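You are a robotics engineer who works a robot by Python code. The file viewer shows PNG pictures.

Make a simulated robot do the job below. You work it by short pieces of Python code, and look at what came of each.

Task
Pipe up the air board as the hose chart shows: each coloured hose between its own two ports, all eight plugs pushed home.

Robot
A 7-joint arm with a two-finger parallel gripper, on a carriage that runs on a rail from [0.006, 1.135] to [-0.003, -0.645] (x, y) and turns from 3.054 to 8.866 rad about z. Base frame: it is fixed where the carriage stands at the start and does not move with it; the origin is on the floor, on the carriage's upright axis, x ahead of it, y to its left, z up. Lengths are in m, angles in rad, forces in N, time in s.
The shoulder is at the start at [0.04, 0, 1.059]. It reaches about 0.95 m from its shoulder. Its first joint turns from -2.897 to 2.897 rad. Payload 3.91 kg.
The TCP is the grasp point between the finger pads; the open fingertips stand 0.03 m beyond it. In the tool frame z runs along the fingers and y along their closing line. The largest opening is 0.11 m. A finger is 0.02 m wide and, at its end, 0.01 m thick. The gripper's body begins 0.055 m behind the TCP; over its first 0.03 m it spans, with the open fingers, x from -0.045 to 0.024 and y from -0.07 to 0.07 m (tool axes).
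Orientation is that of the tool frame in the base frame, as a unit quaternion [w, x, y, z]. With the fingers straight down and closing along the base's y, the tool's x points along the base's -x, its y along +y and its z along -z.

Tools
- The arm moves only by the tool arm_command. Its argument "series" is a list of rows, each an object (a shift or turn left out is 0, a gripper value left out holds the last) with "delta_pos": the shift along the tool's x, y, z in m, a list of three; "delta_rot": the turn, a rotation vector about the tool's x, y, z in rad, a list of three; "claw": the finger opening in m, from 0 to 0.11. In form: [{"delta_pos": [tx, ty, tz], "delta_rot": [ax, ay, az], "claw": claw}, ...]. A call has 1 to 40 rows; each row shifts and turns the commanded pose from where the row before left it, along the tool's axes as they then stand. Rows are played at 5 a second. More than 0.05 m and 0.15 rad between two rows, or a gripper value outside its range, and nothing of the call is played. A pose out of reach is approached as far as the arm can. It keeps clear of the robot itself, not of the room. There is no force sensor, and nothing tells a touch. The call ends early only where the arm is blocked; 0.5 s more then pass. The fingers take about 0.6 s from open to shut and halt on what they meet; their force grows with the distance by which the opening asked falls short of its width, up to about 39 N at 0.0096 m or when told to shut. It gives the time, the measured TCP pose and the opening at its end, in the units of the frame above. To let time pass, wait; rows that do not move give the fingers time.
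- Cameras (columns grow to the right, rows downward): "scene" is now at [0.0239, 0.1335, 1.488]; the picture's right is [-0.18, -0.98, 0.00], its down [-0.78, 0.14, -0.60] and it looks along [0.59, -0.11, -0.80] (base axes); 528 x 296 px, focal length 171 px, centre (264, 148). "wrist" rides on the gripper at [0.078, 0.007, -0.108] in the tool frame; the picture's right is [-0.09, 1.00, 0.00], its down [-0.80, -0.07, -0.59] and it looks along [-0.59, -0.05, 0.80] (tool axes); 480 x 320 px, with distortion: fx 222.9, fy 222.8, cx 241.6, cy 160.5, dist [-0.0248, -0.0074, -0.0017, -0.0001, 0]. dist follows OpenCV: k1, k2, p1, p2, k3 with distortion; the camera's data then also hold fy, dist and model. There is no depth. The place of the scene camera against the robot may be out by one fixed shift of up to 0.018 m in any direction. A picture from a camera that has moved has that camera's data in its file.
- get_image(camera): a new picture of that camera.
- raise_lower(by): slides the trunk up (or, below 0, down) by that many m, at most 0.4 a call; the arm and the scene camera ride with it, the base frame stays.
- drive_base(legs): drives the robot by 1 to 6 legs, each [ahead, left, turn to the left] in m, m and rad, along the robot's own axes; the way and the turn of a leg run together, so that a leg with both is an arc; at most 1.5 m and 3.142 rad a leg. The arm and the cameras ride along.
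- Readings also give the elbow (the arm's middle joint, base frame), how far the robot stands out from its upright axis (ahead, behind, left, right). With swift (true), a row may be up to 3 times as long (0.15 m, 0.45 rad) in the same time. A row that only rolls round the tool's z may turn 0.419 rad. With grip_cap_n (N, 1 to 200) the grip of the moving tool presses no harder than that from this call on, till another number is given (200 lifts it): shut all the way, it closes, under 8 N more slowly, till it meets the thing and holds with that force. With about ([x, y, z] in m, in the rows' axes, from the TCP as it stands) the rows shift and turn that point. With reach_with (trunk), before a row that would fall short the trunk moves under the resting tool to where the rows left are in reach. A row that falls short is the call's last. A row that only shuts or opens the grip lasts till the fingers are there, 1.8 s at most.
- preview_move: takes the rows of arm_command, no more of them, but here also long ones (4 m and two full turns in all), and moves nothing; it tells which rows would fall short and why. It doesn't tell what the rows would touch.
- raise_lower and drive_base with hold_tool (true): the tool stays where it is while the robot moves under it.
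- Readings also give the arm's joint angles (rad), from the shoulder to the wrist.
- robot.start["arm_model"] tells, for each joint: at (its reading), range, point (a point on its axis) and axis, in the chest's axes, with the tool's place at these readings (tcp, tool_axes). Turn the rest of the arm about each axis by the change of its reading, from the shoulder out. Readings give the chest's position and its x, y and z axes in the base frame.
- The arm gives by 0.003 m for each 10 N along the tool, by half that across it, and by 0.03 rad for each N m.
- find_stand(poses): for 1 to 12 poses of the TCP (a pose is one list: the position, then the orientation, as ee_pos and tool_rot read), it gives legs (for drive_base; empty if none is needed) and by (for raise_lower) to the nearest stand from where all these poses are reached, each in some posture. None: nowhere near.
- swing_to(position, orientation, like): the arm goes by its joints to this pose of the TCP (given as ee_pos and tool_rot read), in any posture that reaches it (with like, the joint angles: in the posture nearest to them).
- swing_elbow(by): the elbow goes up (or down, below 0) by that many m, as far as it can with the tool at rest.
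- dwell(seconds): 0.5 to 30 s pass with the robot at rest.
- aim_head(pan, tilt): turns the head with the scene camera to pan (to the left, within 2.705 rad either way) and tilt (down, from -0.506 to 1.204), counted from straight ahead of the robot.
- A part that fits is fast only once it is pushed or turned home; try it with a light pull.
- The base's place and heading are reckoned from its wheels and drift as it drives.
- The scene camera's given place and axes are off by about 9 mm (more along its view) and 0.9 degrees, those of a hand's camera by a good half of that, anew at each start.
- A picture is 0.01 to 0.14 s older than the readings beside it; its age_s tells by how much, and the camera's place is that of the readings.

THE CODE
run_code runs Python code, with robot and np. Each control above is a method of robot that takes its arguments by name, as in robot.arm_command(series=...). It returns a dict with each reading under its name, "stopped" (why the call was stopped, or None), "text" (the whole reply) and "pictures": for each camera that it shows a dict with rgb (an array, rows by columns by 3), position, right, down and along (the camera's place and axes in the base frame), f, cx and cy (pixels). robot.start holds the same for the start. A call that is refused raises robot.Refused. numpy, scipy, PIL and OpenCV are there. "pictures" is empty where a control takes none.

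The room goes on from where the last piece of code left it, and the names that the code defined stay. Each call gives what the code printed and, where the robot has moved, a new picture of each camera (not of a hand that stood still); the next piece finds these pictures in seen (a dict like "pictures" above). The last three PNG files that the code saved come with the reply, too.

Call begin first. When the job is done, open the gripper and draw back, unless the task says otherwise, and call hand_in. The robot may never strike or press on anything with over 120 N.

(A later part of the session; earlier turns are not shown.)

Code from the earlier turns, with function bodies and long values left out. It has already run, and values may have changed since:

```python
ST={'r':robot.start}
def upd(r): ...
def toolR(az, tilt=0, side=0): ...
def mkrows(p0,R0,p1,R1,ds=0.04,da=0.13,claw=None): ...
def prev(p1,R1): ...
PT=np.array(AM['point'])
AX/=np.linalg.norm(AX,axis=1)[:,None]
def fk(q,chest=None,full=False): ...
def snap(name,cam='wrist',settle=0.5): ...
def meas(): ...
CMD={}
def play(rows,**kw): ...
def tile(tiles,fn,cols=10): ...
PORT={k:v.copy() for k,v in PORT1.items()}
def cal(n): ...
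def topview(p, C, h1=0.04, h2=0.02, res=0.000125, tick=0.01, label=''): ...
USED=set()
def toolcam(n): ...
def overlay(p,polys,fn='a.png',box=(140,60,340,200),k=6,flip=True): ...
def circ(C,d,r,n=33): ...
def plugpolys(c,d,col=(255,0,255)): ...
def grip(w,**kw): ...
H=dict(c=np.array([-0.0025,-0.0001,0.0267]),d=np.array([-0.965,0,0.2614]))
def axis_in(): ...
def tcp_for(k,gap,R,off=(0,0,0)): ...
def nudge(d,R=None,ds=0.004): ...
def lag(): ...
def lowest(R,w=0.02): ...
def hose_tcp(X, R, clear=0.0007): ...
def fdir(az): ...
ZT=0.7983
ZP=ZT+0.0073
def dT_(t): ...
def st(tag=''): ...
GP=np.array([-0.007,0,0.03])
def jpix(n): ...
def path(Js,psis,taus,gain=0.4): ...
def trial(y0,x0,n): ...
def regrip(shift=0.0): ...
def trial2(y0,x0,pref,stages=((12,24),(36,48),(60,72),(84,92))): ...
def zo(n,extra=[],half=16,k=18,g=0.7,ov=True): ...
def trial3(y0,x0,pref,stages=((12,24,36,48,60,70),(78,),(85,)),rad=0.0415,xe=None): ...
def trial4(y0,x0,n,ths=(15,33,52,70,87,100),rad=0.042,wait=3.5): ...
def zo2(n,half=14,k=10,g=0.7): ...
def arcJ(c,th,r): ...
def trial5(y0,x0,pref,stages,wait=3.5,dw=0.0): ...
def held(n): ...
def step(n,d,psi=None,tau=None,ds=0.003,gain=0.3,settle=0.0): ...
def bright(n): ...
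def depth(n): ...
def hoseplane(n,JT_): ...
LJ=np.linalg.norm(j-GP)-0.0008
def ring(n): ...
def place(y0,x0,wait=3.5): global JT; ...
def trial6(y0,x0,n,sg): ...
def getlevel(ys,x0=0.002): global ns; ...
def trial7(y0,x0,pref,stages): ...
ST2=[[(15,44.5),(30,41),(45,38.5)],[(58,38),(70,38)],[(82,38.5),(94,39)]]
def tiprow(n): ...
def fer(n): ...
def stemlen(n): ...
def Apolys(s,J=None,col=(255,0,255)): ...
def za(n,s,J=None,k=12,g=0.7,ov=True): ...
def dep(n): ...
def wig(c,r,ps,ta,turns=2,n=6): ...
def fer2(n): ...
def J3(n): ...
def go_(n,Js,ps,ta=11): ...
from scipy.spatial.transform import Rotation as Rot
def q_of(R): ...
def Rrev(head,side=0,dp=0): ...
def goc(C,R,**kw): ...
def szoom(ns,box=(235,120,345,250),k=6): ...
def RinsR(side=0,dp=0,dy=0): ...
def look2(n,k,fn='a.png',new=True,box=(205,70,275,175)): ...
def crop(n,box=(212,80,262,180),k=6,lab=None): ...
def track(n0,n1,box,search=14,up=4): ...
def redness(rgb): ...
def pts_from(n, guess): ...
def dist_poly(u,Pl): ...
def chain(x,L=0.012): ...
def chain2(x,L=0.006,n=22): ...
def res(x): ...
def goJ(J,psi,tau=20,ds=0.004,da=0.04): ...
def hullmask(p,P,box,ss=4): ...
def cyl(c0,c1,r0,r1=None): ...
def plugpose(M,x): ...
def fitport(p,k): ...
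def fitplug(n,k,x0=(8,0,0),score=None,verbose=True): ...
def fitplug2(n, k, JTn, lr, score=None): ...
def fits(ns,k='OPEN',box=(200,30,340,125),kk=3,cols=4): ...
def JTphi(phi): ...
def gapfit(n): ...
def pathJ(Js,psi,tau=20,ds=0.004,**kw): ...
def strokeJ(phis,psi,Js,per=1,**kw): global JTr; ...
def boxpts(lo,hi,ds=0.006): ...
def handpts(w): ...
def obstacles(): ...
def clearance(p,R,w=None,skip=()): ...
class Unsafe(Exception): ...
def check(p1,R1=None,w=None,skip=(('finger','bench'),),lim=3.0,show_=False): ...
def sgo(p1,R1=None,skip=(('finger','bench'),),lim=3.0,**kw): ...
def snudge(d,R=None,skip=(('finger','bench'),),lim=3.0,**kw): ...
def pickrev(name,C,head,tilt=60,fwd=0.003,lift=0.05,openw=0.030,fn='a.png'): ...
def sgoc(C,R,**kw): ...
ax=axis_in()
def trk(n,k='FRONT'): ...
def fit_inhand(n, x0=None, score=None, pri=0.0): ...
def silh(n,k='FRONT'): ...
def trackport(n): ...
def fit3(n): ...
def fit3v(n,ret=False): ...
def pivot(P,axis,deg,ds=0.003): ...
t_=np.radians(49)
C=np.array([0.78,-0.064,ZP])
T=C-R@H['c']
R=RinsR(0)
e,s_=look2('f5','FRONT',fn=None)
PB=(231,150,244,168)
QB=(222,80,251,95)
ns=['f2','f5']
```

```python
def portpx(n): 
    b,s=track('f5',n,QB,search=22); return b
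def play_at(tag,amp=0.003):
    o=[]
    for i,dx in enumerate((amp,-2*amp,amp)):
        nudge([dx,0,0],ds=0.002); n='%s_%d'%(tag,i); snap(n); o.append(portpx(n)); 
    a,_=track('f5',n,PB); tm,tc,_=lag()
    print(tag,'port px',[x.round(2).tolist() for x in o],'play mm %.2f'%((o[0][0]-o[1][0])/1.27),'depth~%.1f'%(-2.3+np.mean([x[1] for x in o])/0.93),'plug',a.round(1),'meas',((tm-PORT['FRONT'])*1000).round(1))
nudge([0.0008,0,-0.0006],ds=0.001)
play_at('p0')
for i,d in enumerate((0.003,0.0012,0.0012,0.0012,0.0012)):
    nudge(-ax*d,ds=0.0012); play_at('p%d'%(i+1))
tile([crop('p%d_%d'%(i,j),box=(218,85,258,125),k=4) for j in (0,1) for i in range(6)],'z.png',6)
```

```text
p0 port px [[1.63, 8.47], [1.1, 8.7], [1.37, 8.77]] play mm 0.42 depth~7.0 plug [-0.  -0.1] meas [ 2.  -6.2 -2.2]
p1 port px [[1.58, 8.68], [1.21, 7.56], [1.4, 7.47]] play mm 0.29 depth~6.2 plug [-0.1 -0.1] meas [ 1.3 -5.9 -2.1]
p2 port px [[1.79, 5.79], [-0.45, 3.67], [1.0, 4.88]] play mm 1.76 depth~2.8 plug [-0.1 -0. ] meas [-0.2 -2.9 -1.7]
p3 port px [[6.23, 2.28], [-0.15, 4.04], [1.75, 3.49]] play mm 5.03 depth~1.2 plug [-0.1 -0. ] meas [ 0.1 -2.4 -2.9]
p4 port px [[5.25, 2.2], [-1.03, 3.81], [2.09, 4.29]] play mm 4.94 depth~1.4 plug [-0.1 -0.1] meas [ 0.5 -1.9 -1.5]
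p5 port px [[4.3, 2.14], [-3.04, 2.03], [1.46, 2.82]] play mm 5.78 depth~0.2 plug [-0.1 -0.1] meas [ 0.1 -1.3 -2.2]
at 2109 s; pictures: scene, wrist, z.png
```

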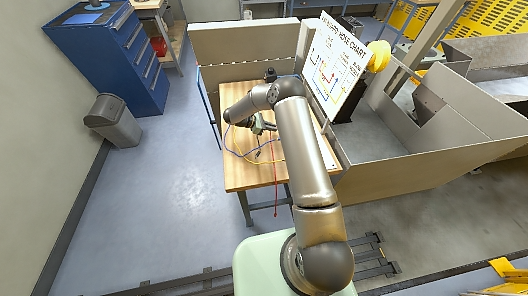

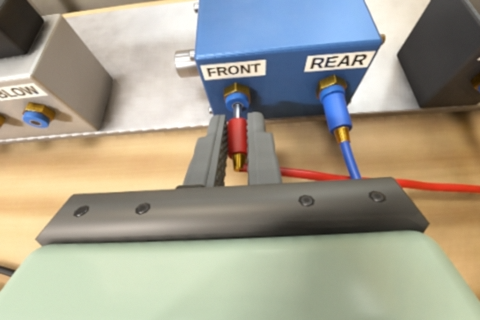

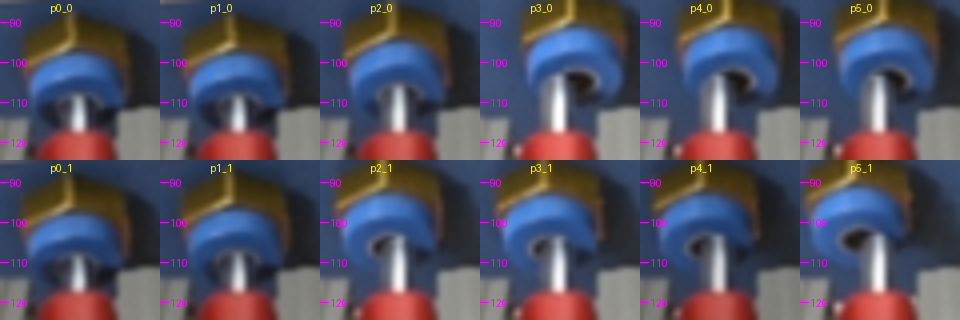

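```python
ns=[]
for i in range(12):
    nudge(ax*0.0013,ds=0.0013); n='h%d'%i; snap(n); a,b=trk(n); ns.append(n); tm,tc,_=lag()
    if (tm-tc)[1]>0.0026 or b[1]>11.3: break
tile([crop(n,box=(215,78,260,135),k=4) for n in ns[-10:]],'a1.png',10)
```

```text
h0 plug px [-0.12 -0.04] 0.99 port px [2.69 2.86] 0.99 tip meas [ 1.4 -1.7 -2.5] cmd [ 1.4 -1.  -1.6] w 0.0137
h1 plug px [-0.13 -0.06] 0.99 port px [1.8  4.16] 0.99 tip meas [ 0.5 -3.3 -2.2] cmd [ 1.4 -2.3 -1.6] w 0.0137
h2 plug px [-0.13 -0.1 ] 0.99 port px [1.41 6.49] 0.99 tip meas [ 0.3 -4.9 -2. ] cmd [ 1.4 -3.6 -1.6] w 0.0137
h3 plug px [-0.14 -0.1 ] 0.99 port px [1.37 6.99] 0.99 tip meas [ 0.2 -4.8 -2.4] cmd [ 1.3 -4.9 -1.6] w 0.0137
h4 plug px [-0.12 -0.07] 0.99 port px [1.49 7.73] 0.99 tip meas [-0.1 -6.3 -2.8] cmd [ 1.3 -6.2 -1.6] w 0.0137
h5 plug px [-0.12 -0.05] 0.99 port px [1.39 8.38] 0.99 tip meas [ 0.2 -6.  -1.9] cmd [ 1.3 -7.5 -1.6] w 0.0137
h6 plug px [-0.12 -0.08] 0.98 port px [1.52 8.97] 0.99 tip meas [ 0.4 -6.7 -1.7] cmd [ 1.3 -8.8 -1.6] w 0.0137
h7 plug px [-0.11 -0.09] 0.98 port px [ 1.6  12.02] 0.98 tip meas [ -0.  -10.1  -2.1] cmd [  1.3 -10.1  -1.6] w 0.0137
at 2119 s; pictures: scene, wrist, a1.png
```

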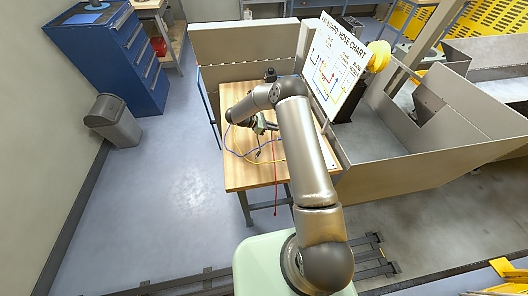

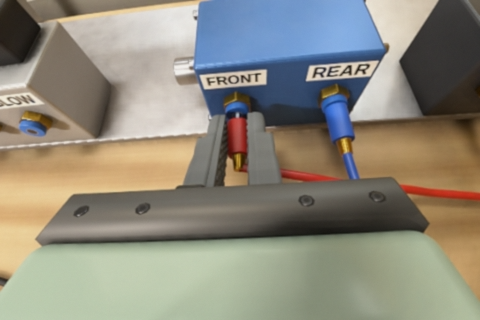

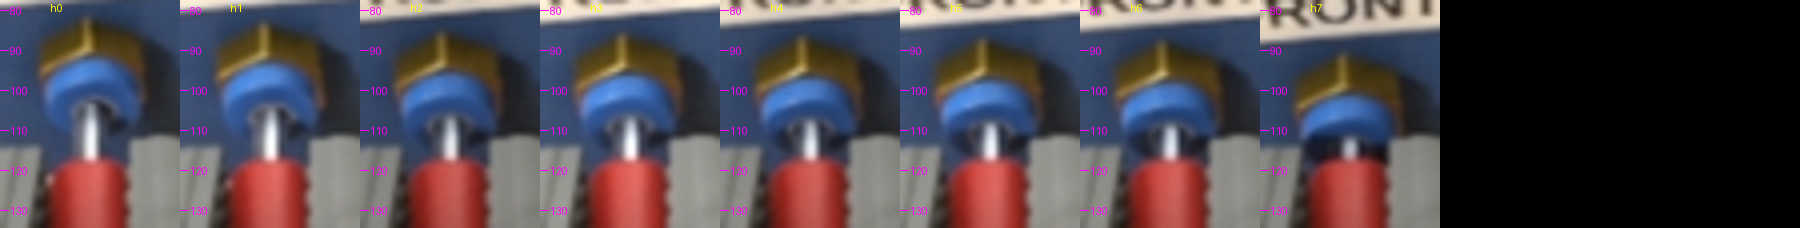

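```python
nudge([-0.001,0.0003,-0.0003],ds=0.001); grip(0.028); snap('r0',settle=1.0)
snudge(-CMD['R'][:,2]*0.035+[0,0,0.02],ds=0.01); snap('r1')
sgo([0.66,0.02,0.95],toolR(130,-55),claw=0.06); snap('r2')
sgo([0.745,0.025,0.90],toolR(168,-55),claw=0.06); snap('r3')
tile([crop('r0',box=(205,80,275,185),k=5),crop('r1',box=(205,80,275,185),k=5),topview(cal('r3'),[0.80,0.012,ZP],0.045,0.032,0.000125)],'a2.png',3)
```

```text
at 2129 s; pictures: scene, wrist, a2.png
```

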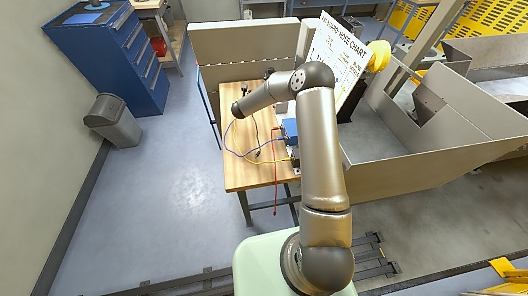

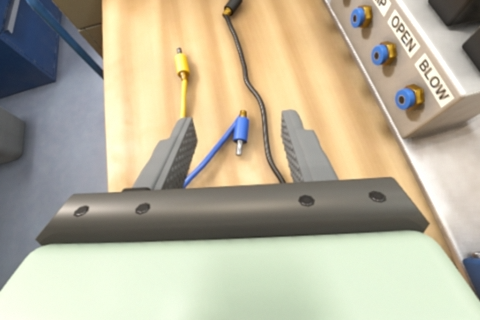

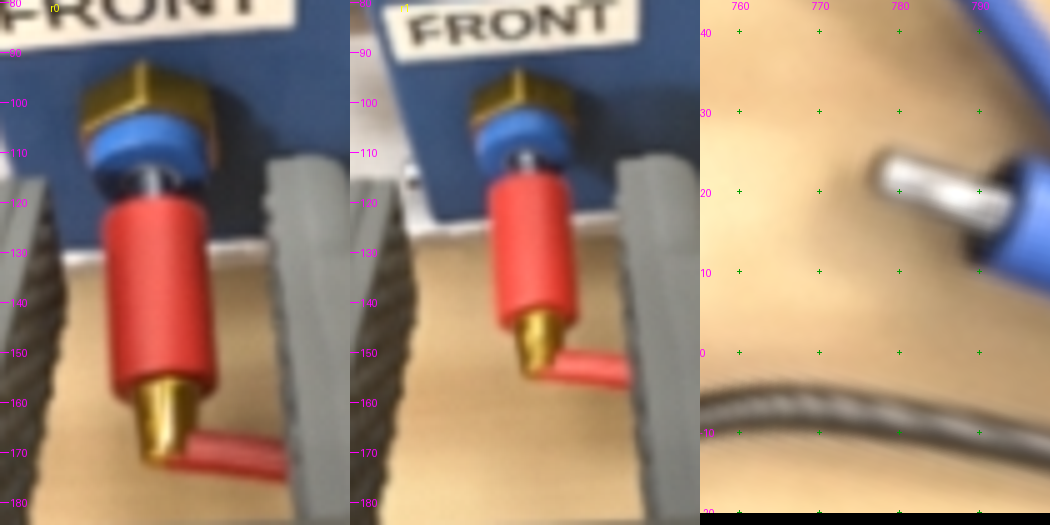

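```python
sgo([0.748,0.03,0.862],toolR(164,-60),claw=0.03); snap('r4')
tile([topview(cal(n),[0.80,0.014,ZP],0.04,0.025,0.0001) for n in ('r3','r4')],'a3.png',2)
```

```text
at 2130 s; pictures: scene, wrist, a3.png
```

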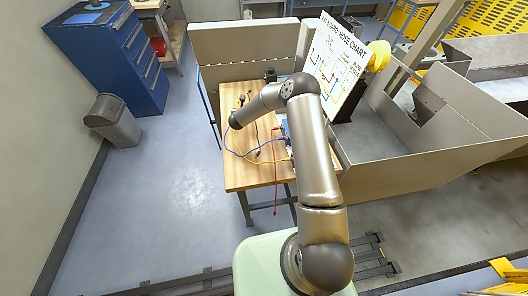

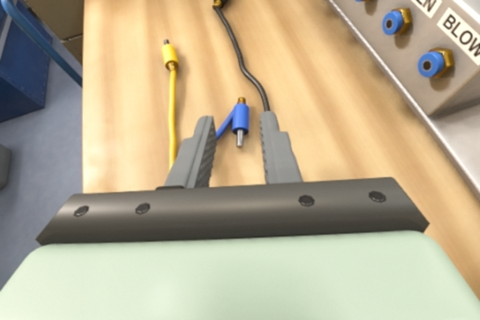

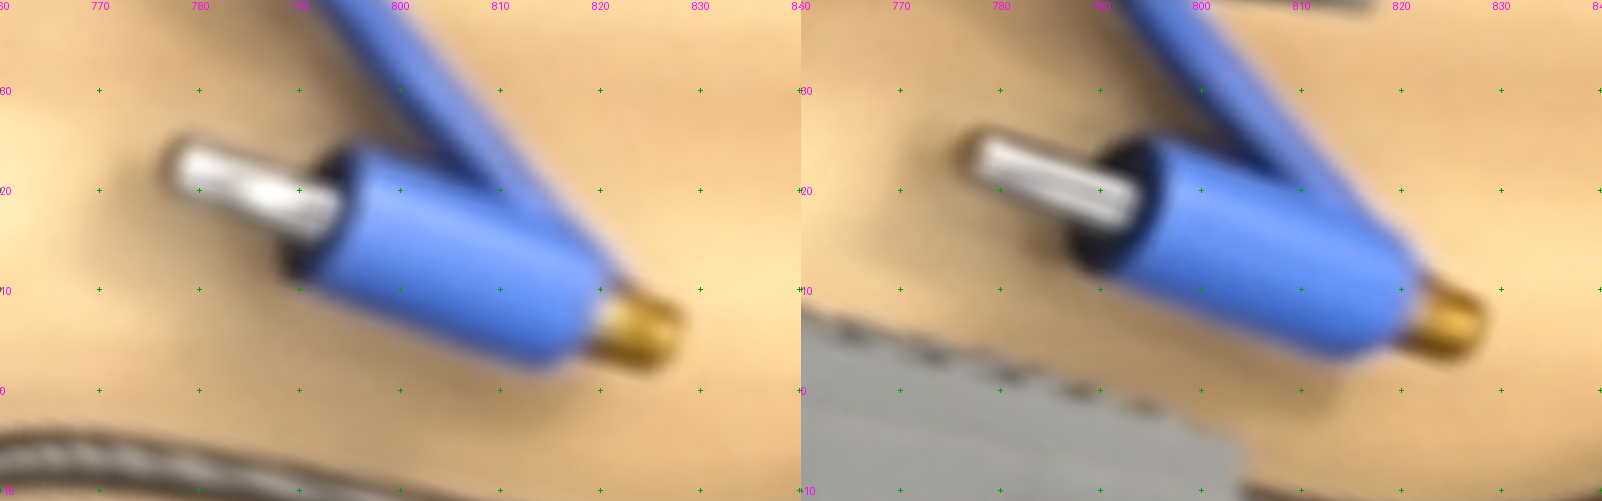

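```python
def pickstem(name,F,head,tilt=62,gap=0.0008,openw=0.016,lift=0.06,fn='a.png'):
    f=fdir(head); R=toolR(head+180,-tilt); F=np.array([F[0],F[1],ZP])
    s=0.014*np.tan(np.radians(90-tilt))+gap
    T=hose_tcp(F-s*f,R,0.0007); print('clear',clearance(T,R,openw,skip=(('finger','bench'),))[:2])
    sgo(T-f*0.006+[0,0,0.02],R,ds=0.015,claw=openw); sgo(T-f*0.004+[0,0,0.003],R,ds=0.006); sgo(T-f*0.003,R,ds=0.003); sgo(T,R,ds=0.002); snap(name+'a')
    grip(0.0,grip_cap_n=200); p2=cal(snap(name+'b')); print('w',ST['r']['grip_width'])
    c=p2['Rt'].T@(F+0.013*f-p2['t']); d=-p2['Rt'].T@f; print('c',c,'d',d); c[1]=-0.0002; d[1]=0; d/=np.linalg.norm(d)
    H.clear(); H.update(c=c,d=d)
    if lift: sgo(T+[0,0,lift],R,ds=0.015)
    snap(name+'c')
    tile([overlay(toolcam(name+n),plugpolys(c,d),None,box=(205,70,275,160),k=7,flip=False) for n in 'abc'],fn,3)
pickstem('bs',[0.7918,0.0183],-19.5,fn='a4.png')
```

```text
clear [(9.7, 'body', 'bench'), (37.3, 'wrist', 'bench')]
w 0.0045
c [0.0043 0.0006 0.0461] d [-0.4654 -0.0033 -0.8851]
at 2138 s; pictures: scene, wrist, a4.png
```

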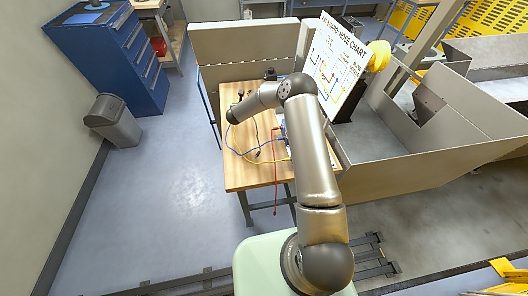

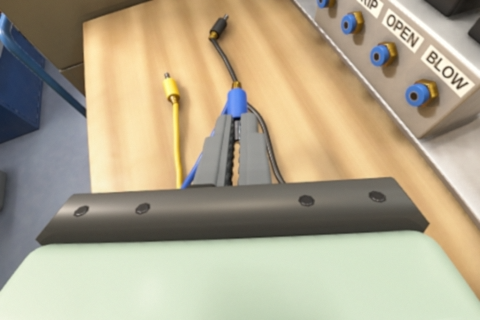

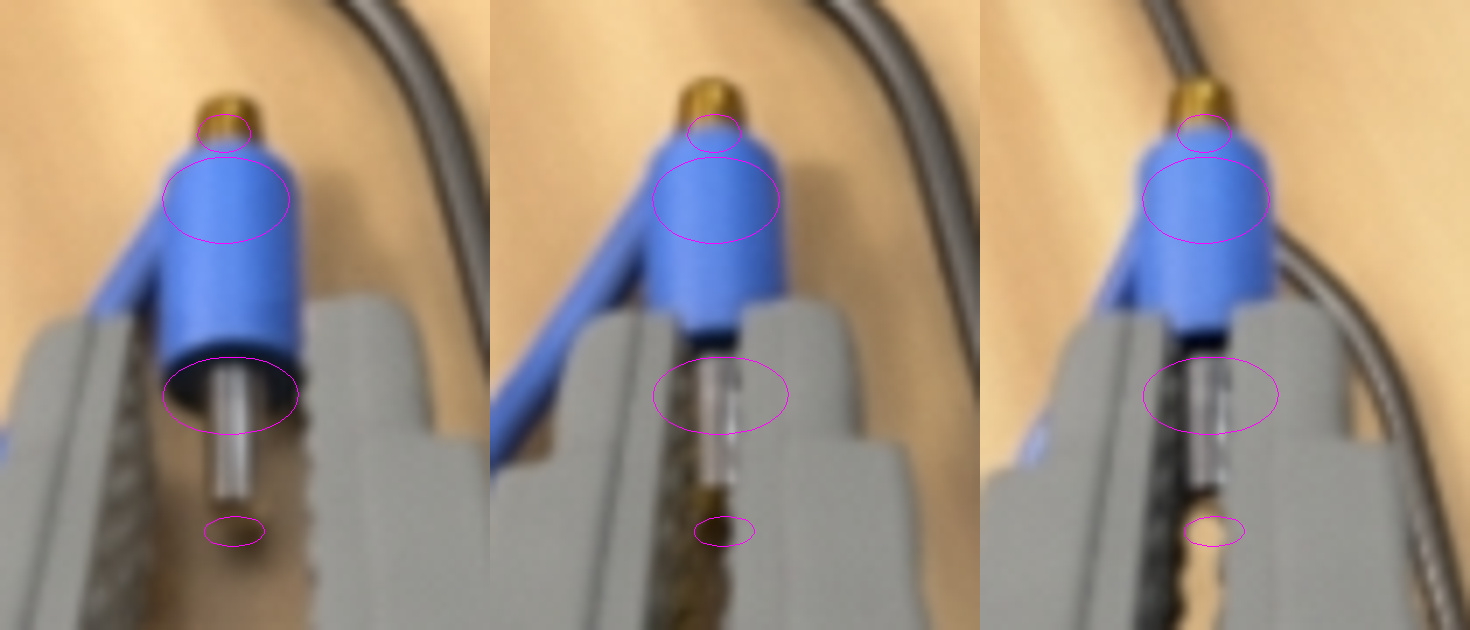

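```python
H['c']=H['c']-0.0035*H['d']
def endT(): return H['c']-0.023*H['d']
def sgoe(E,R,**kw): return sgo(np.array(E)-R@endT(),R,**kw)
for E,R_ in (([0.78,0.02,0.93],toolR(195,-55)),([0.72,0.02,0.93],toolR(220,-15)),([0.70,0.01,0.91],toolR(280,10)),([0.70,0.0,0.90],toolR(330,22)),([0.70,-0.05,0.86],toolR(360,27.7))):
    t=prev(np.array(E)-R_@endT(),R_)
    if 'every row' not in t: print(t); break
    sgoe(E,R_,ds=0.02,da=0.12); print(ST['r']['joint angles'])
snap('b0'); tile([overlay(toolcam('b0'),plugpolys(H['c'],H['d']),None,box=(205,60,275,160),k=7,flip=False)],'a5.png',1)
```

```text
[0.499, 0.784, 0.726, 1.813, 0.478, -0.29, 2.175]
[-0.106, 0.71, -0.113, 1.311, 0.29, 0.939, 2.33]
[-0.19, 0.853, -0.073, 1.065, -0.129, 1.218, 1.581]
[-0.143, 0.679, 0.049, 1.454, -0.407, 0.75, 0.963]
[0.176, 0.663, 0.271, 1.674, -0.466, 0.37, 0.4]
at 2148 s; pictures: scene, wrist, a5.png
```

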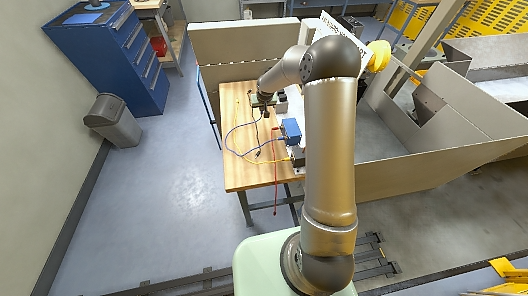

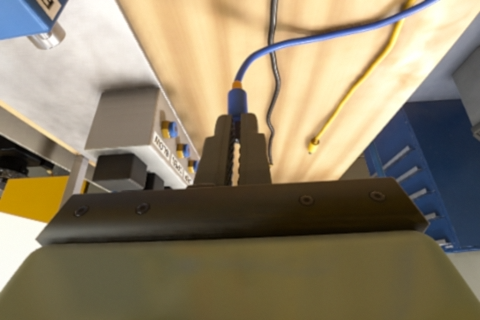

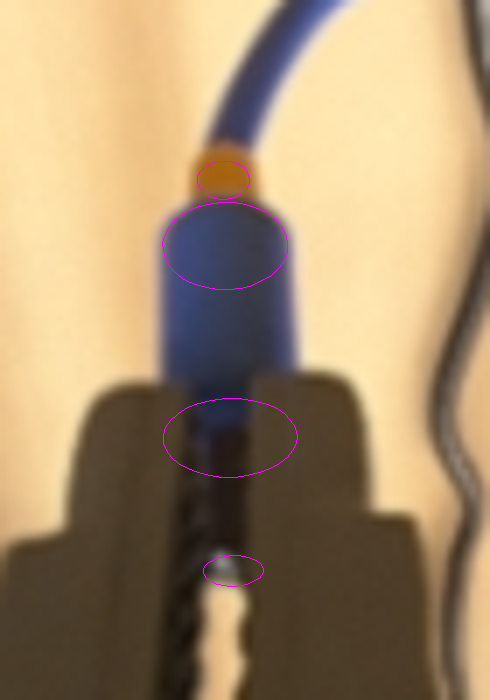

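```python
XE=np.array([-0.004,0,0.030]); E=np.array([0.70,-0.052,ZT])
def seatpose(th,pro):
    R=toolR(0,th); return E+[0,0,pro]-R@XE,R
T,R=seatpose(27.7,0.052); sgo(T,R,ds=0.008); T,R=seatpose(27.7,0.046); sgo(T,R,ds=0.002); snap('b1'); st()
grip(0.0,grip_cap_n=4); upd(robot.dwell(seconds=0.5)); ns=['b1']
for i,(th,pro) in enumerate(((27.7,0.042),(24,0.0392),(18,0.038),(12,0.037),(6,0.036),(0,0.0352))):
    T,R=seatpose(th,pro); check(T,R); play(mkrows(CMD['p'],CMD['R'],T,R,0.002,0.03)); CMD['p']=T; CMD['R']=R
    n='b%d'%(i+2); snap(n); st(n); ns.append(n)
grip(0.0,grip_cap_n=200); snudge([0,0,0.02],ds=0.005); snap('b9'); ns.append('b9')
tile([crop(n,box=(212,65,262,165),k=4) for n in ns],'a6.png',9)
```

```text
p [ 0.683  -0.0527  0.871 ] lag mm [ 0.4 -0.8  1.5] rot [ 0.03  0.02 -0.23] w 0.0045
b2 p [ 0.6833 -0.051   0.8689] lag mm [0.7 1.  3.9] rot [-0.02 -0.48 -0.22] w 0.0052
b3 p [ 0.6852 -0.0515  0.8668] lag mm [1.  0.5 3.5] rot [-0.07 -0.48  0.19] w 0.0057
b4 p [ 0.6869 -0.0521  0.8663] lag mm [ 0.  -0.1  2.7] rot [ 0.   -0.4   0.08] w 0.0057
b5 p [ 0.6899 -0.0515  0.8676] lag mm [0.1 0.5 3.8] rot [-0.04 -0.44  0.18] w 0.0058
b6 p [ 0.6922 -0.0515  0.867 ] lag mm [-0.7  0.5  3.3] rot [-0.2  -0.32  0.12] w 0.0057
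b7 p [ 0.6959 -0.0519  0.8669] lag mm [-0.1  0.1  3.4] rot [-0.15 -0.29  0.13] w 0.0057
at 2164 s; pictures: scene, wrist, a6.png
```

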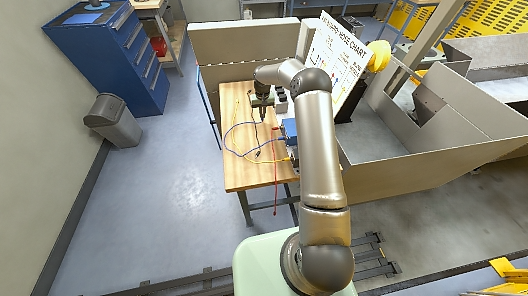

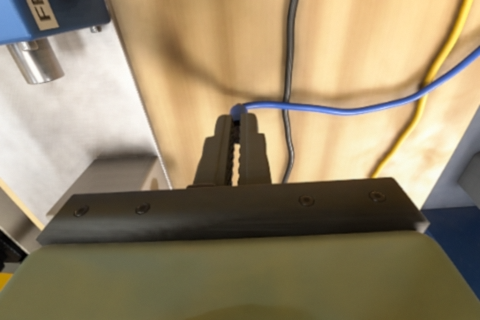

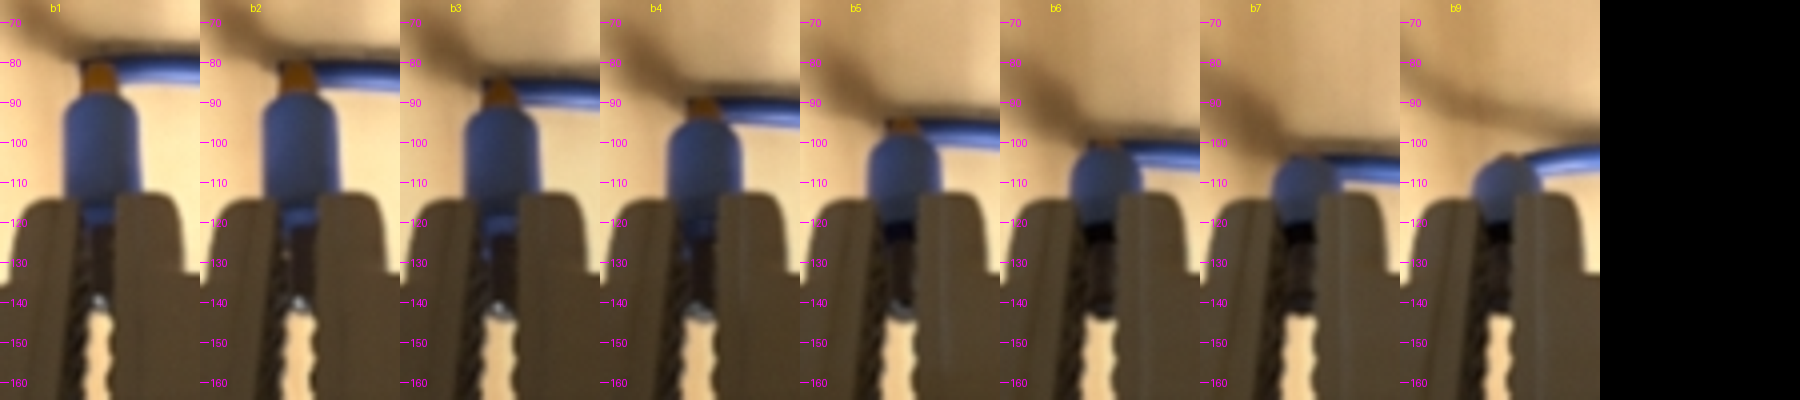

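```python
H['c']=np.array([-0.004,-0.0002,0.043]); H['d']=np.array([0,0,-1.])
R=toolR(-0.5,0)
sgoe([0.68,-0.05,0.875],R,ds=0.015); sgoe([0.602,-0.058,0.875],R,ds=0.015); snap('t0')
sgoe([0.602,-0.066,0.8485],R,ds=0.008); snap('t1')
def Apolys(depth,yaw=0,pitch=0,k='FRONT',off=(0.0005,0,-0.0015)):
    M=PORT[k]+off; tip,d=plugpose(M,(depth,yaw,pitch))
    return [(circ(M,axis_in(),0.0085),(0,255,0))]+[(circ(tip-d*s,d,r_),(0,255,255)) for s,r_ in((0.016,0.00735),(0.042,0.00735),(0.052,0.0033))]
def Bpolys(p):
    c=p['t']+p['Rt']@H['c']; d=p['Rt']@H['d']; return [(circ(c+d*s,d,r),(255,0,255)) for s,r in((0.013,0.00735),(-0.013,0.00735),(-0.023,0.0033))]
tile([overlay(cal(n),Apolys(9,-3,-3)+Bpolys(cal(n)),None,box=(150,55,270,135),k=7,flip=False) for n in ('t0','t1')],'a7.png',2)
```

```text
go err mm [-2.7 -3.  -2.5] deg [ 0.03 -0.08  0.11]
at 2170 s; pictures: scene, wrist, a7.png
```

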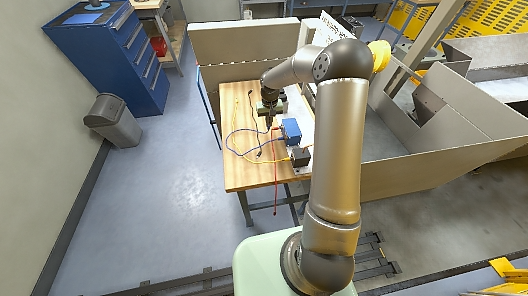

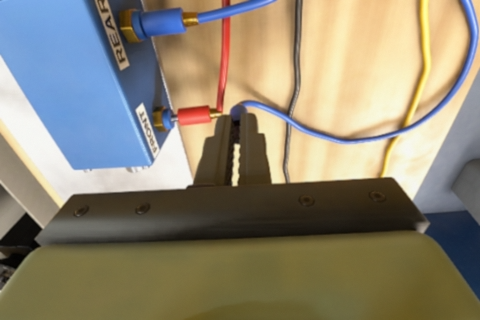

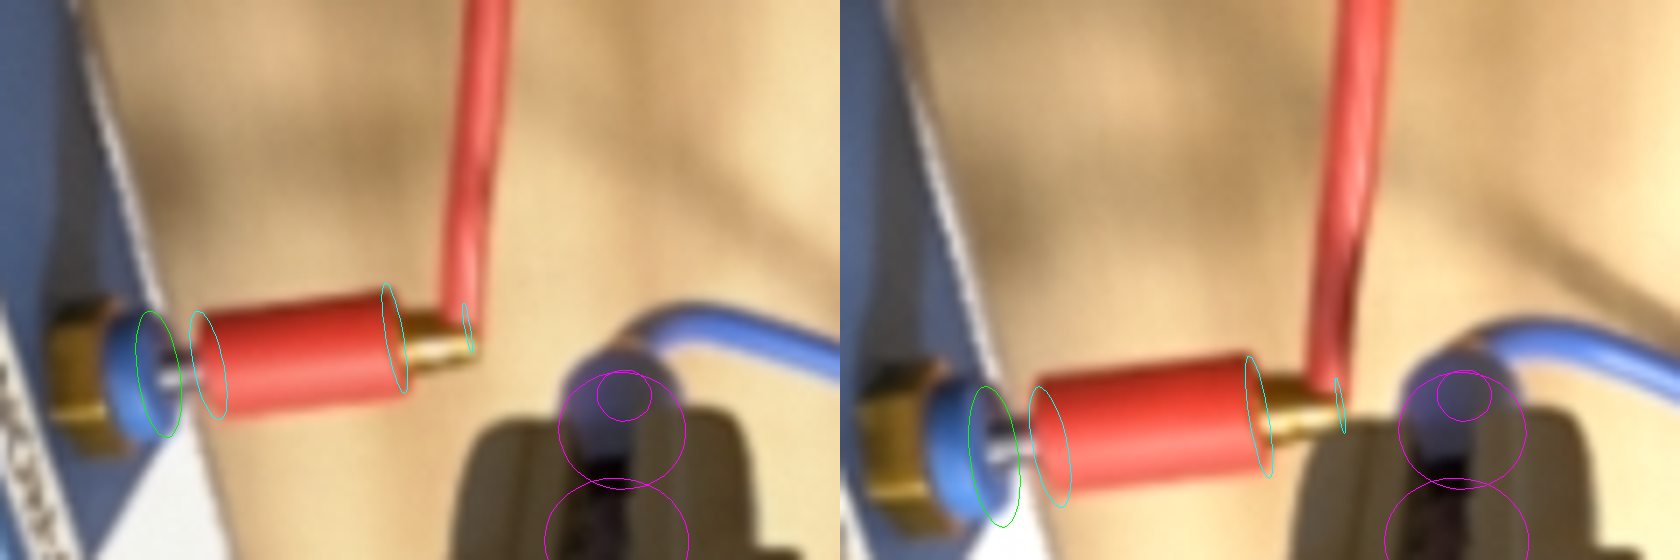

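```python
H['c']=np.array([-0.0015,-0.0002,0.043]); H['d']=-np.array([np.sin(0.11),0,np.cos(0.11)]); print(endT())
snudge([0.0055,-0.003,-0.002],ds=0.003); snap('t2'); ns=['t2']; st('t2')
for i in range(4):
    snudge([0,-0.002,0],ds=0.002); n='t%d'%(i+3); snap(n); st(n); ns.append(n)
tile([crop(n,box=(150,88,262,135),k=5) for n in ns],'a8.png',3)
```

```text
[ 0.001  -0.0002  0.0659]
t2 p [ 0.6039 -0.0681  0.911 ] lag mm [ 0.2  0.8 -1.1] rot [0.01 0.02 0.12] w 0.0048
t3 p [ 0.6045 -0.0699  0.9094] lag mm [ 0.8  0.9 -2.7] rot [0.03 0.04 0.04] w 0.0048
t4 p [ 0.6035 -0.0723  0.9111] lag mm [-0.2  0.6 -1. ] rot [ 0.01 -0.07  0.1 ] w 0.0048
t5 p [ 0.6033 -0.0749  0.9107] lag mm [-0.3 -0.1 -1.4] rot [ 0.07 -0.02  0.1 ] w 0.0048
t6 p [ 0.6034 -0.0761  0.9119] lag mm [-0.3  0.7 -0.3] rot [0.39 0.02 0.11] w 0.0048
at 2179 s; pictures: scene, wrist, a8.png
```

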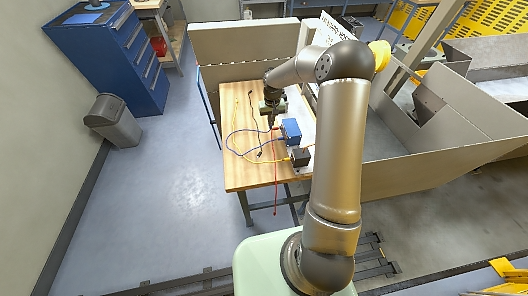

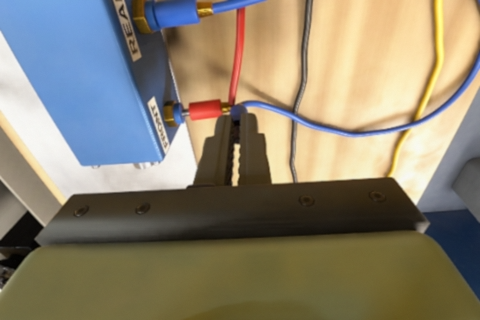

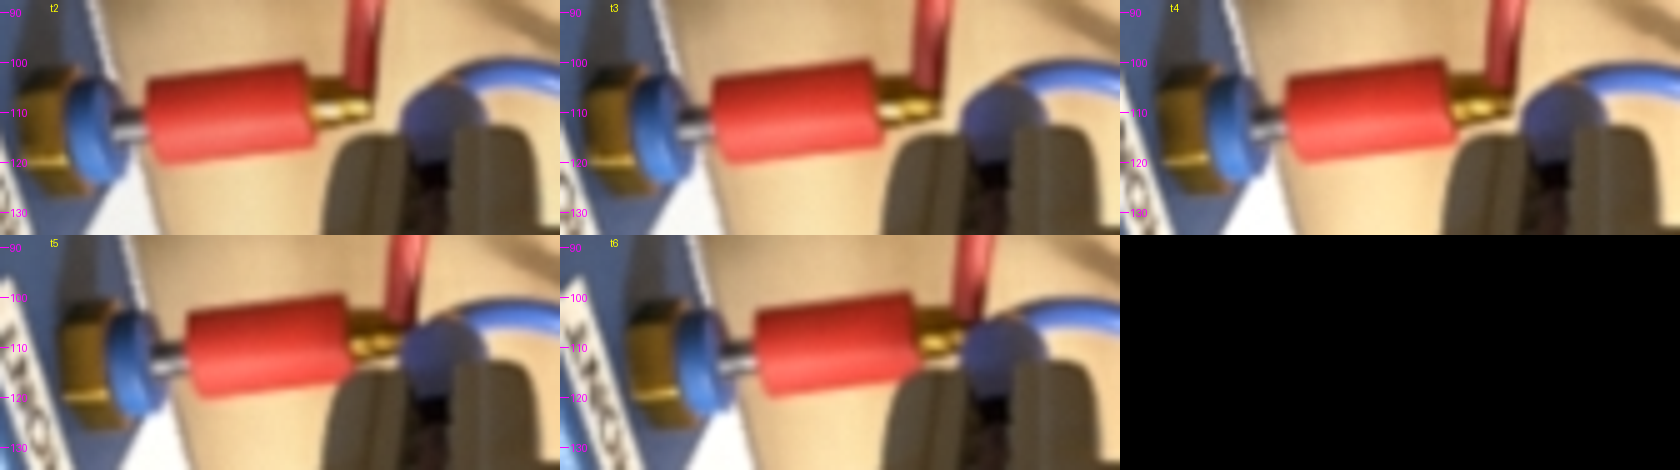

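```python
ns=[]
for i in range(12):
    snudge([0,-0.0015,0],ds=0.0015); n='tt%d'%i; snap(n); st(n); ns.append(n)
    if ST['r']['grip_width']>0.0068: break
tile([crop(n,box=(160,88,262,135),k=4) for n in ns],'a9.png',4)
```

```text
tt0 p [ 0.6034 -0.0777  0.9113] lag mm [-0.2  0.7 -0.9] rot [ 0.5  -0.01  0.12] w 0.0048
tt1 p [ 0.6034 -0.0774  0.9121] lag mm [-0.2  2.4 -0. ] rot [ 0.65 -0.08  0.11] w 0.0048
tt2 p [ 0.6037 -0.078   0.9114] lag mm [ 0.   3.3 -0.7] rot [ 0.72 -0.16  0.17] w 0.0046
tt3 p [ 0.6037 -0.0775  0.9117] lag mm [ 0.   5.3 -0.4] rot [ 0.94 -0.18  0.36] w 0.0046
tt4 p [ 0.6032 -0.0774  0.9107] lag mm [-0.4  6.9 -1.4] rot [ 1.21 -0.09  0.24] w 0.0046
tt5 p [ 0.6035 -0.078   0.912 ] lag mm [-0.2  7.8 -0.1] rot [ 1.25 -0.14  0.26] w 0.0046
tt6 p [ 0.6035 -0.079   0.9122] lag mm [-0.2  8.3  0.1] rot [ 1.32 -0.11  0.26] w 0.0046
tt7 p [ 0.6031 -0.0804  0.9125] lag mm [-0.6  8.4  0.4] rot [ 1.69 -0.26  0.31] w 0.0047
tt8 p [ 0.603  -0.0807  0.9123] lag mm [-0.7  9.7  0.1] rot [ 1.82 -0.16  0.34] w 0.005
tt9 p [ 0.6031 -0.082   0.9119] lag mm [-0.5  9.8 -0.2] rot [ 2.05 -0.19  0.36] w 0.005
tt10 p [ 0.603  -0.0825  0.9115] lag mm [-0.6 10.8 -0.6] rot [ 2.17 -0.3   0.41] w 0.0051
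tt11 p [ 0.6038 -0.0854  0.9128] lag mm [0.1 9.4 0.7] rot [ 2.04 -0.28  0.3 ] w 0.0053
at 2193 s; pictures: scene, wrist, a9.png
```

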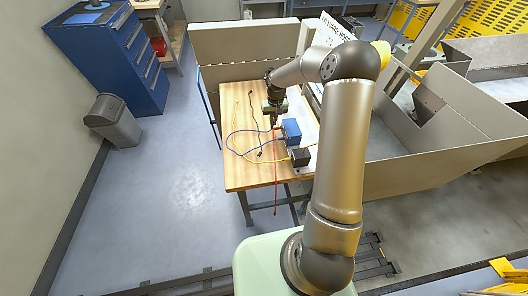

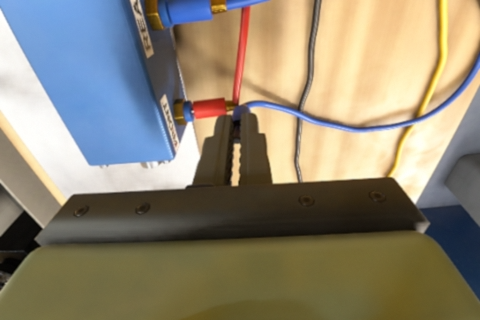

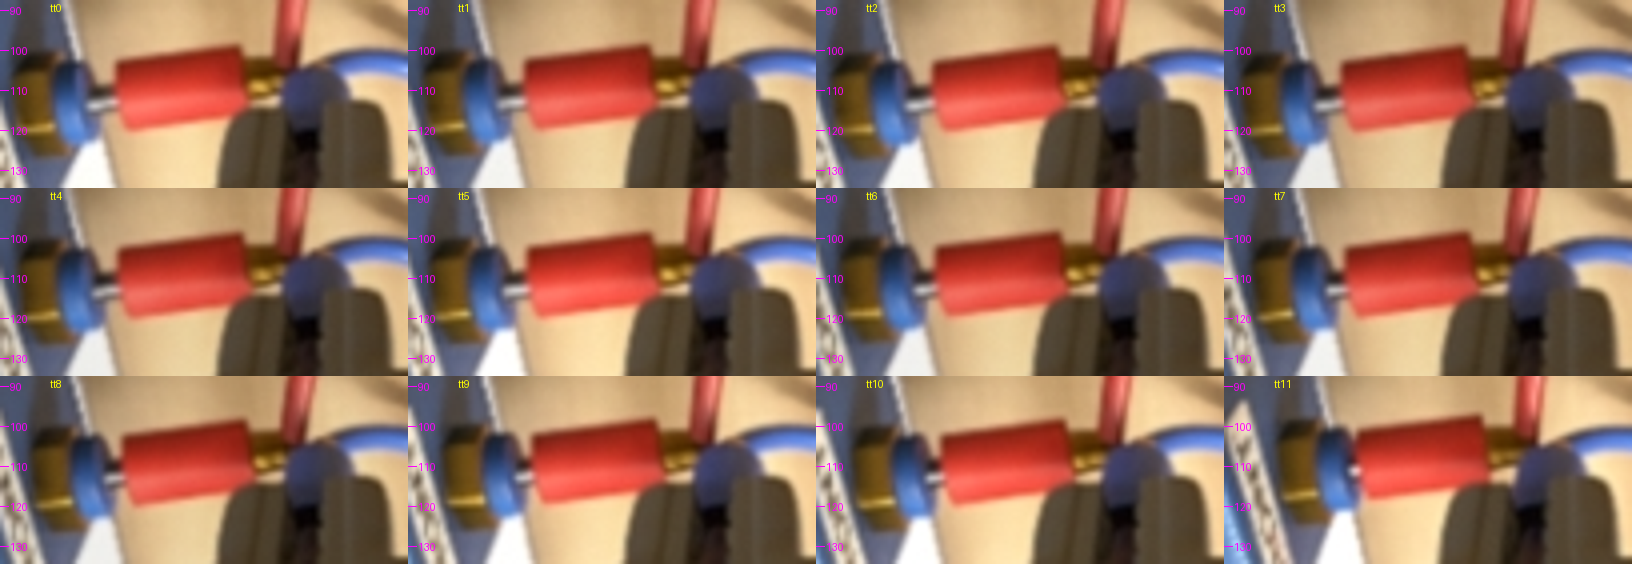

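```python
ns=['tt11']
for i in range(12,17):
    snudge([0,-0.0013,0],ds=0.0015); n='tt%d'%i; snap(n); st(n); ns.append(n)
    if ST['r']['grip_width']>0.0068 or (meas()[0]-CMD['p'])[1]>0.0125: break
tile([crop(n,box=(160,88,262,135),k=6) for n in ns],'b1.png',3)
```

```text
tt12 p [ 0.6041 -0.0865  0.9125] lag mm [0.4 9.6 0.4] rot [ 1.99 -0.37  0.35] w 0.0053
tt13 p [ 0.6051 -0.0934  0.9129] lag mm [1.5 4.  0.8] rot [ 0.64 -0.64  0.19] w 0.0048
tt14 p [ 0.6049 -0.094   0.9123] lag mm [1.2 4.8 0.2] rot [ 0.85 -0.54  0.27] w 0.0048
tt15 p [ 0.6049 -0.0944  0.9133] lag mm [1.2 5.6 1.2] rot [ 1.02 -0.61  0.32] w 0.0048
tt16 p [ 0.6049 -0.0944  0.9133] lag mm [1.2 6.9 1.2] rot [ 1.02 -0.61  0.32] w 0.0049
at 2201 s; pictures: scene, wrist, b1.png
```

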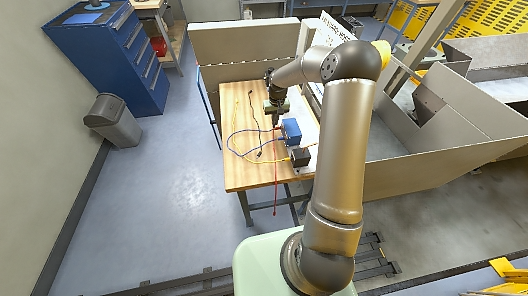

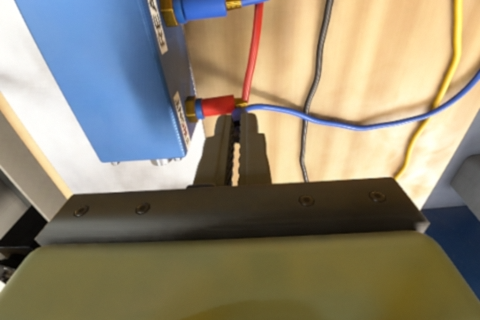

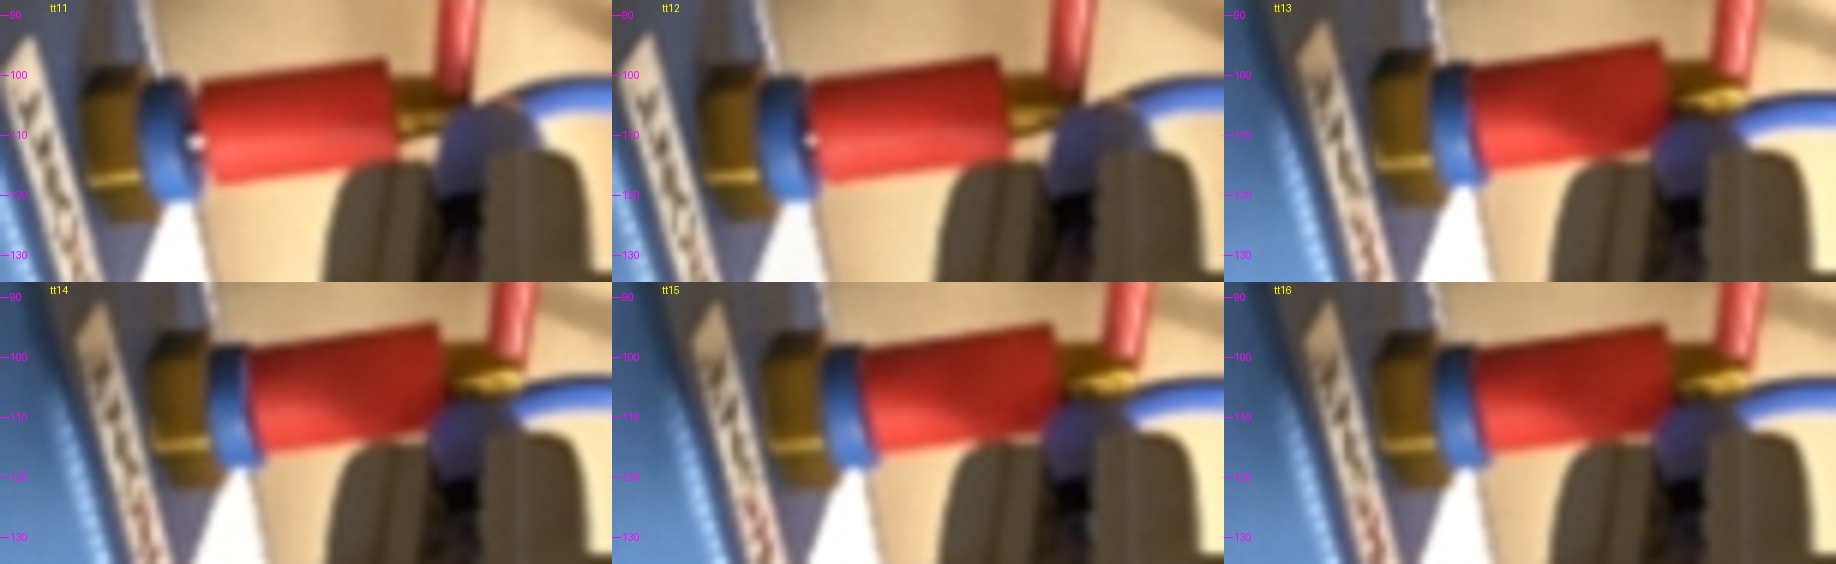

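```python
ns=[]
for i in range(17,24):
    snudge([0,-0.0015,0],ds=0.0015); n='tt%d'%i; snap(n); st(n); ns.append(n)
    if ST['r']['grip_width']>0.0062 or (meas()[0]-CMD['p'])[1]>0.014: break
snudge([0,0.016,0],ds=0.003); snudge([0,0.012,0.0],ds=0.004); snap('tu'); st('tu'); ns.append('tu')
tile([crop(n,box=(160,88,262,135),k=4) for n in ns],'b2.png',4)
```

```text
tt17 p [ 0.6044 -0.0951  0.9133] lag mm [0.8 7.7 1.1] rot [ 1.22 -0.66  0.37] w 0.0043
tt18 p [ 0.6053 -0.0955  0.9132] lag mm [1.6 8.8 1. ] rot [ 1.41 -0.66  0.37] w 0.0047
tt19 p [ 0.6055 -0.0973  0.913 ] lag mm [1.8 8.5 0.9] rot [ 1.6  -0.6   0.43] w 0.005
tt20 p [ 0.6066 -0.1038  0.913 ] lag mm [2.9 3.5 0.9] rot [ 0.37 -0.92  0.14] w 0.0047
tt21 p [ 0.6063 -0.1045  0.9125] lag mm [2.6 4.3 0.4] rot [ 0.29 -0.95  0.18] w 0.0047
tt22 p [ 0.6065 -0.1063  0.9127] lag mm [2.8 4.  0.5] rot [ 0.35 -0.83  0.05] w 0.0047
tt23 p [ 0.6059 -0.1069  0.9127] lag mm [2.3 4.9 0.6] rot [ 0.43 -1.03  0.21] w 0.0047
tu p [ 0.6026 -0.0811  0.9106] lag mm [-1.1  2.7 -1.5] rot [-0.01  0.03 -0.02] w 0.0047
at 2217 s; pictures: scene, wrist, b2.png
```

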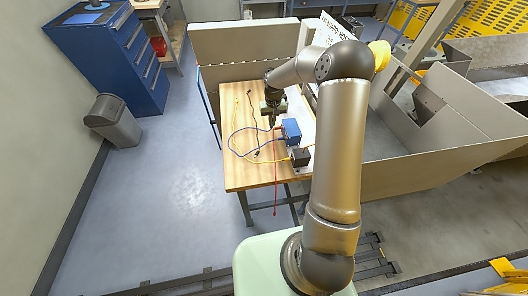

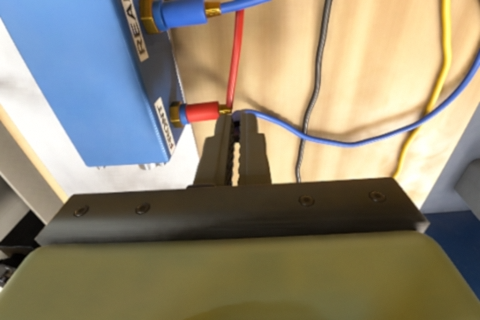

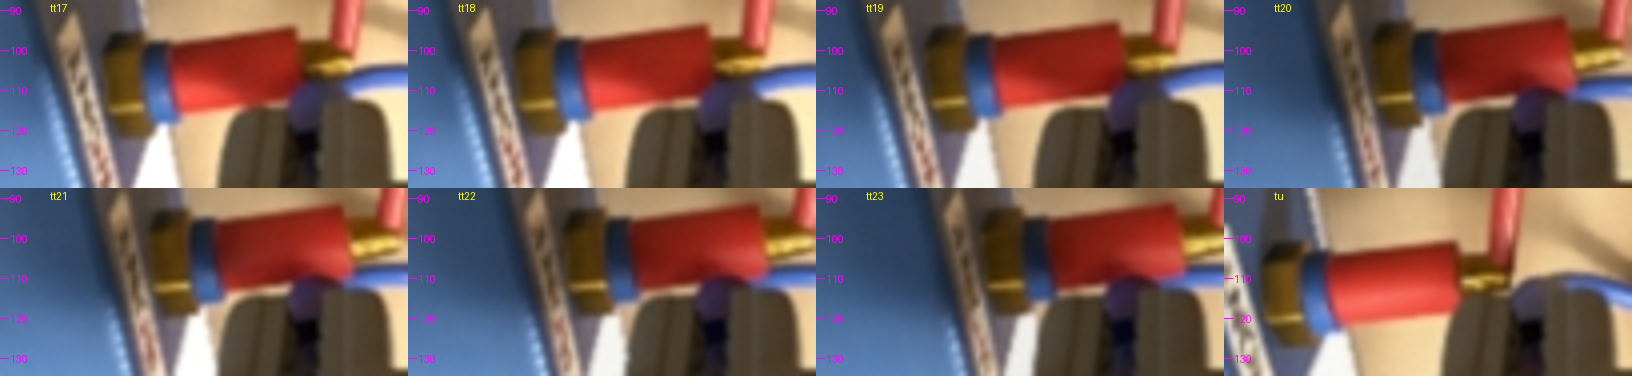

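```python
USED.add('FRONT')
snudge([0.0,0.012,0.03],ds=0.008); snap('tv')
print(ST2,GP,LJ)
```

```text
[[(15, 44.5), (30, 41), (45, 38.5)], [(58, 38), (70, 38)], [(82, 38.5), (94, 39)]] [-0.007  0.     0.03 ] 0.05121770308242298
at 2219 s; pictures: scene, wrist
```

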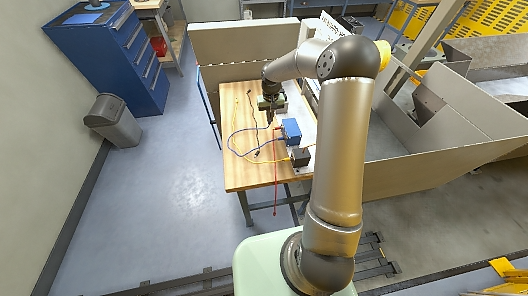

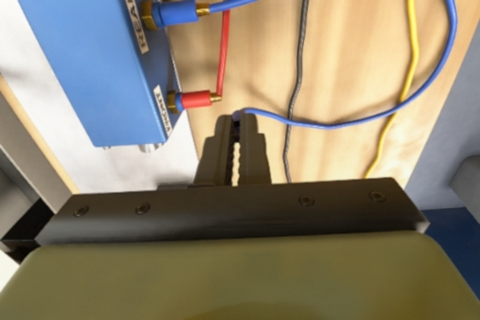

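```python
def Rout(psi,tau,roll=0): return toolR(180-psi,-(90-tau))@Rot.from_rotvec([0,0,np.radians(roll)]).as_matrix()
print(Rout(0,0,20)[:,0], Rout(0,0,20)[:,1])
# wrist centre in the tool frame and greatest shoulder-wrist distance
q=np.array(ST['r']['joint angles']); p_,R_,pts=fk(q,full=True); print((R_.T@(pts[4:]-p_).T).T.round(4)); print(np.array(PT).round(4)); print(np.array(AX).round(2))
for j4 in (0.03,0.1,0.15,0.2,0.25,0.3,0.33,0.4):
    q=np.array([0,1.5,0,j4,0,0,0]); p_,R_,pts=fk(q,[0,0,0],full=True); print(j4,np.linalg.norm(pts[5]-pts[1]).round(4),pts[1].round(3),pts[3].round(3),pts[5].round(4))
```

```text
[ 0.     -0.342   0.9397] [-0.     -0.9397 -0.342 ]
[[ 0.194  -0.0452 -0.3472]
 [-0.      0.     -0.205 ]
 [-0.     -0.     -0.135 ]]
[[ 0.04    0.     -0.16  ]
 [ 0.04    0.      0.    ]
 [ 0.0466 -0.0059  0.1137]
 [ 0.0877 -0.047   0.376 ]
 [ 0.1704 -0.1352  0.3852]
 [ 0.3327 -0.3089  0.3268]
 [ 0.3327 -0.3089  0.2568]]
[[ 0.    0.   -1.  ]
 [ 0.67  0.75  0.  ]
 [ 0.06 -0.05  1.  ]
 [ 0.73  0.68 -0.01]
 [ 0.66 -0.71 -0.24]
 [ 0.73  0.68  0.  ]
 [ 0.    0.   -1.  ]]
0.03 0.7411 [0.04 0.   0.  ] [ 0.422  0.    -0.011] [0.7799 0.0001 0.0416]
0.1 0.7429 [0.04 0.   0.  ] [ 0.422  0.    -0.011] [0.7827 0.0001 0.0164]
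0.15 0.7436 [0.04 0.   0.  ] [ 0.422  0.    -0.011] [ 0.7836  0.0001 -0.0017]
0.2 0.7439 [0.04 0.   0.  ] [ 0.422  0.    -0.011] [ 0.7836  0.0001 -0.0198]
0.25 0.7437 [0.04 0.   0.  ] [ 0.422  0.    -0.011] [ 0.7827  0.0001 -0.0379]
0.3 0.743 [0.04 0.   0.  ] [ 0.422  0.    -0.011] [ 0.7809  0.0001 -0.0559]
0.33 0.7424 [0.04 0.   0.  ] [ 0.422  0.    -0.011] [ 0.7794  0.0001 -0.0666]
0.4 0.7403 [0.04 0.   0.  ] [ 0.422  0.    -0.011] [ 0.7746  0.0001 -0.0915]
at 2219 s; pictures: none, as the robot has not moved
```

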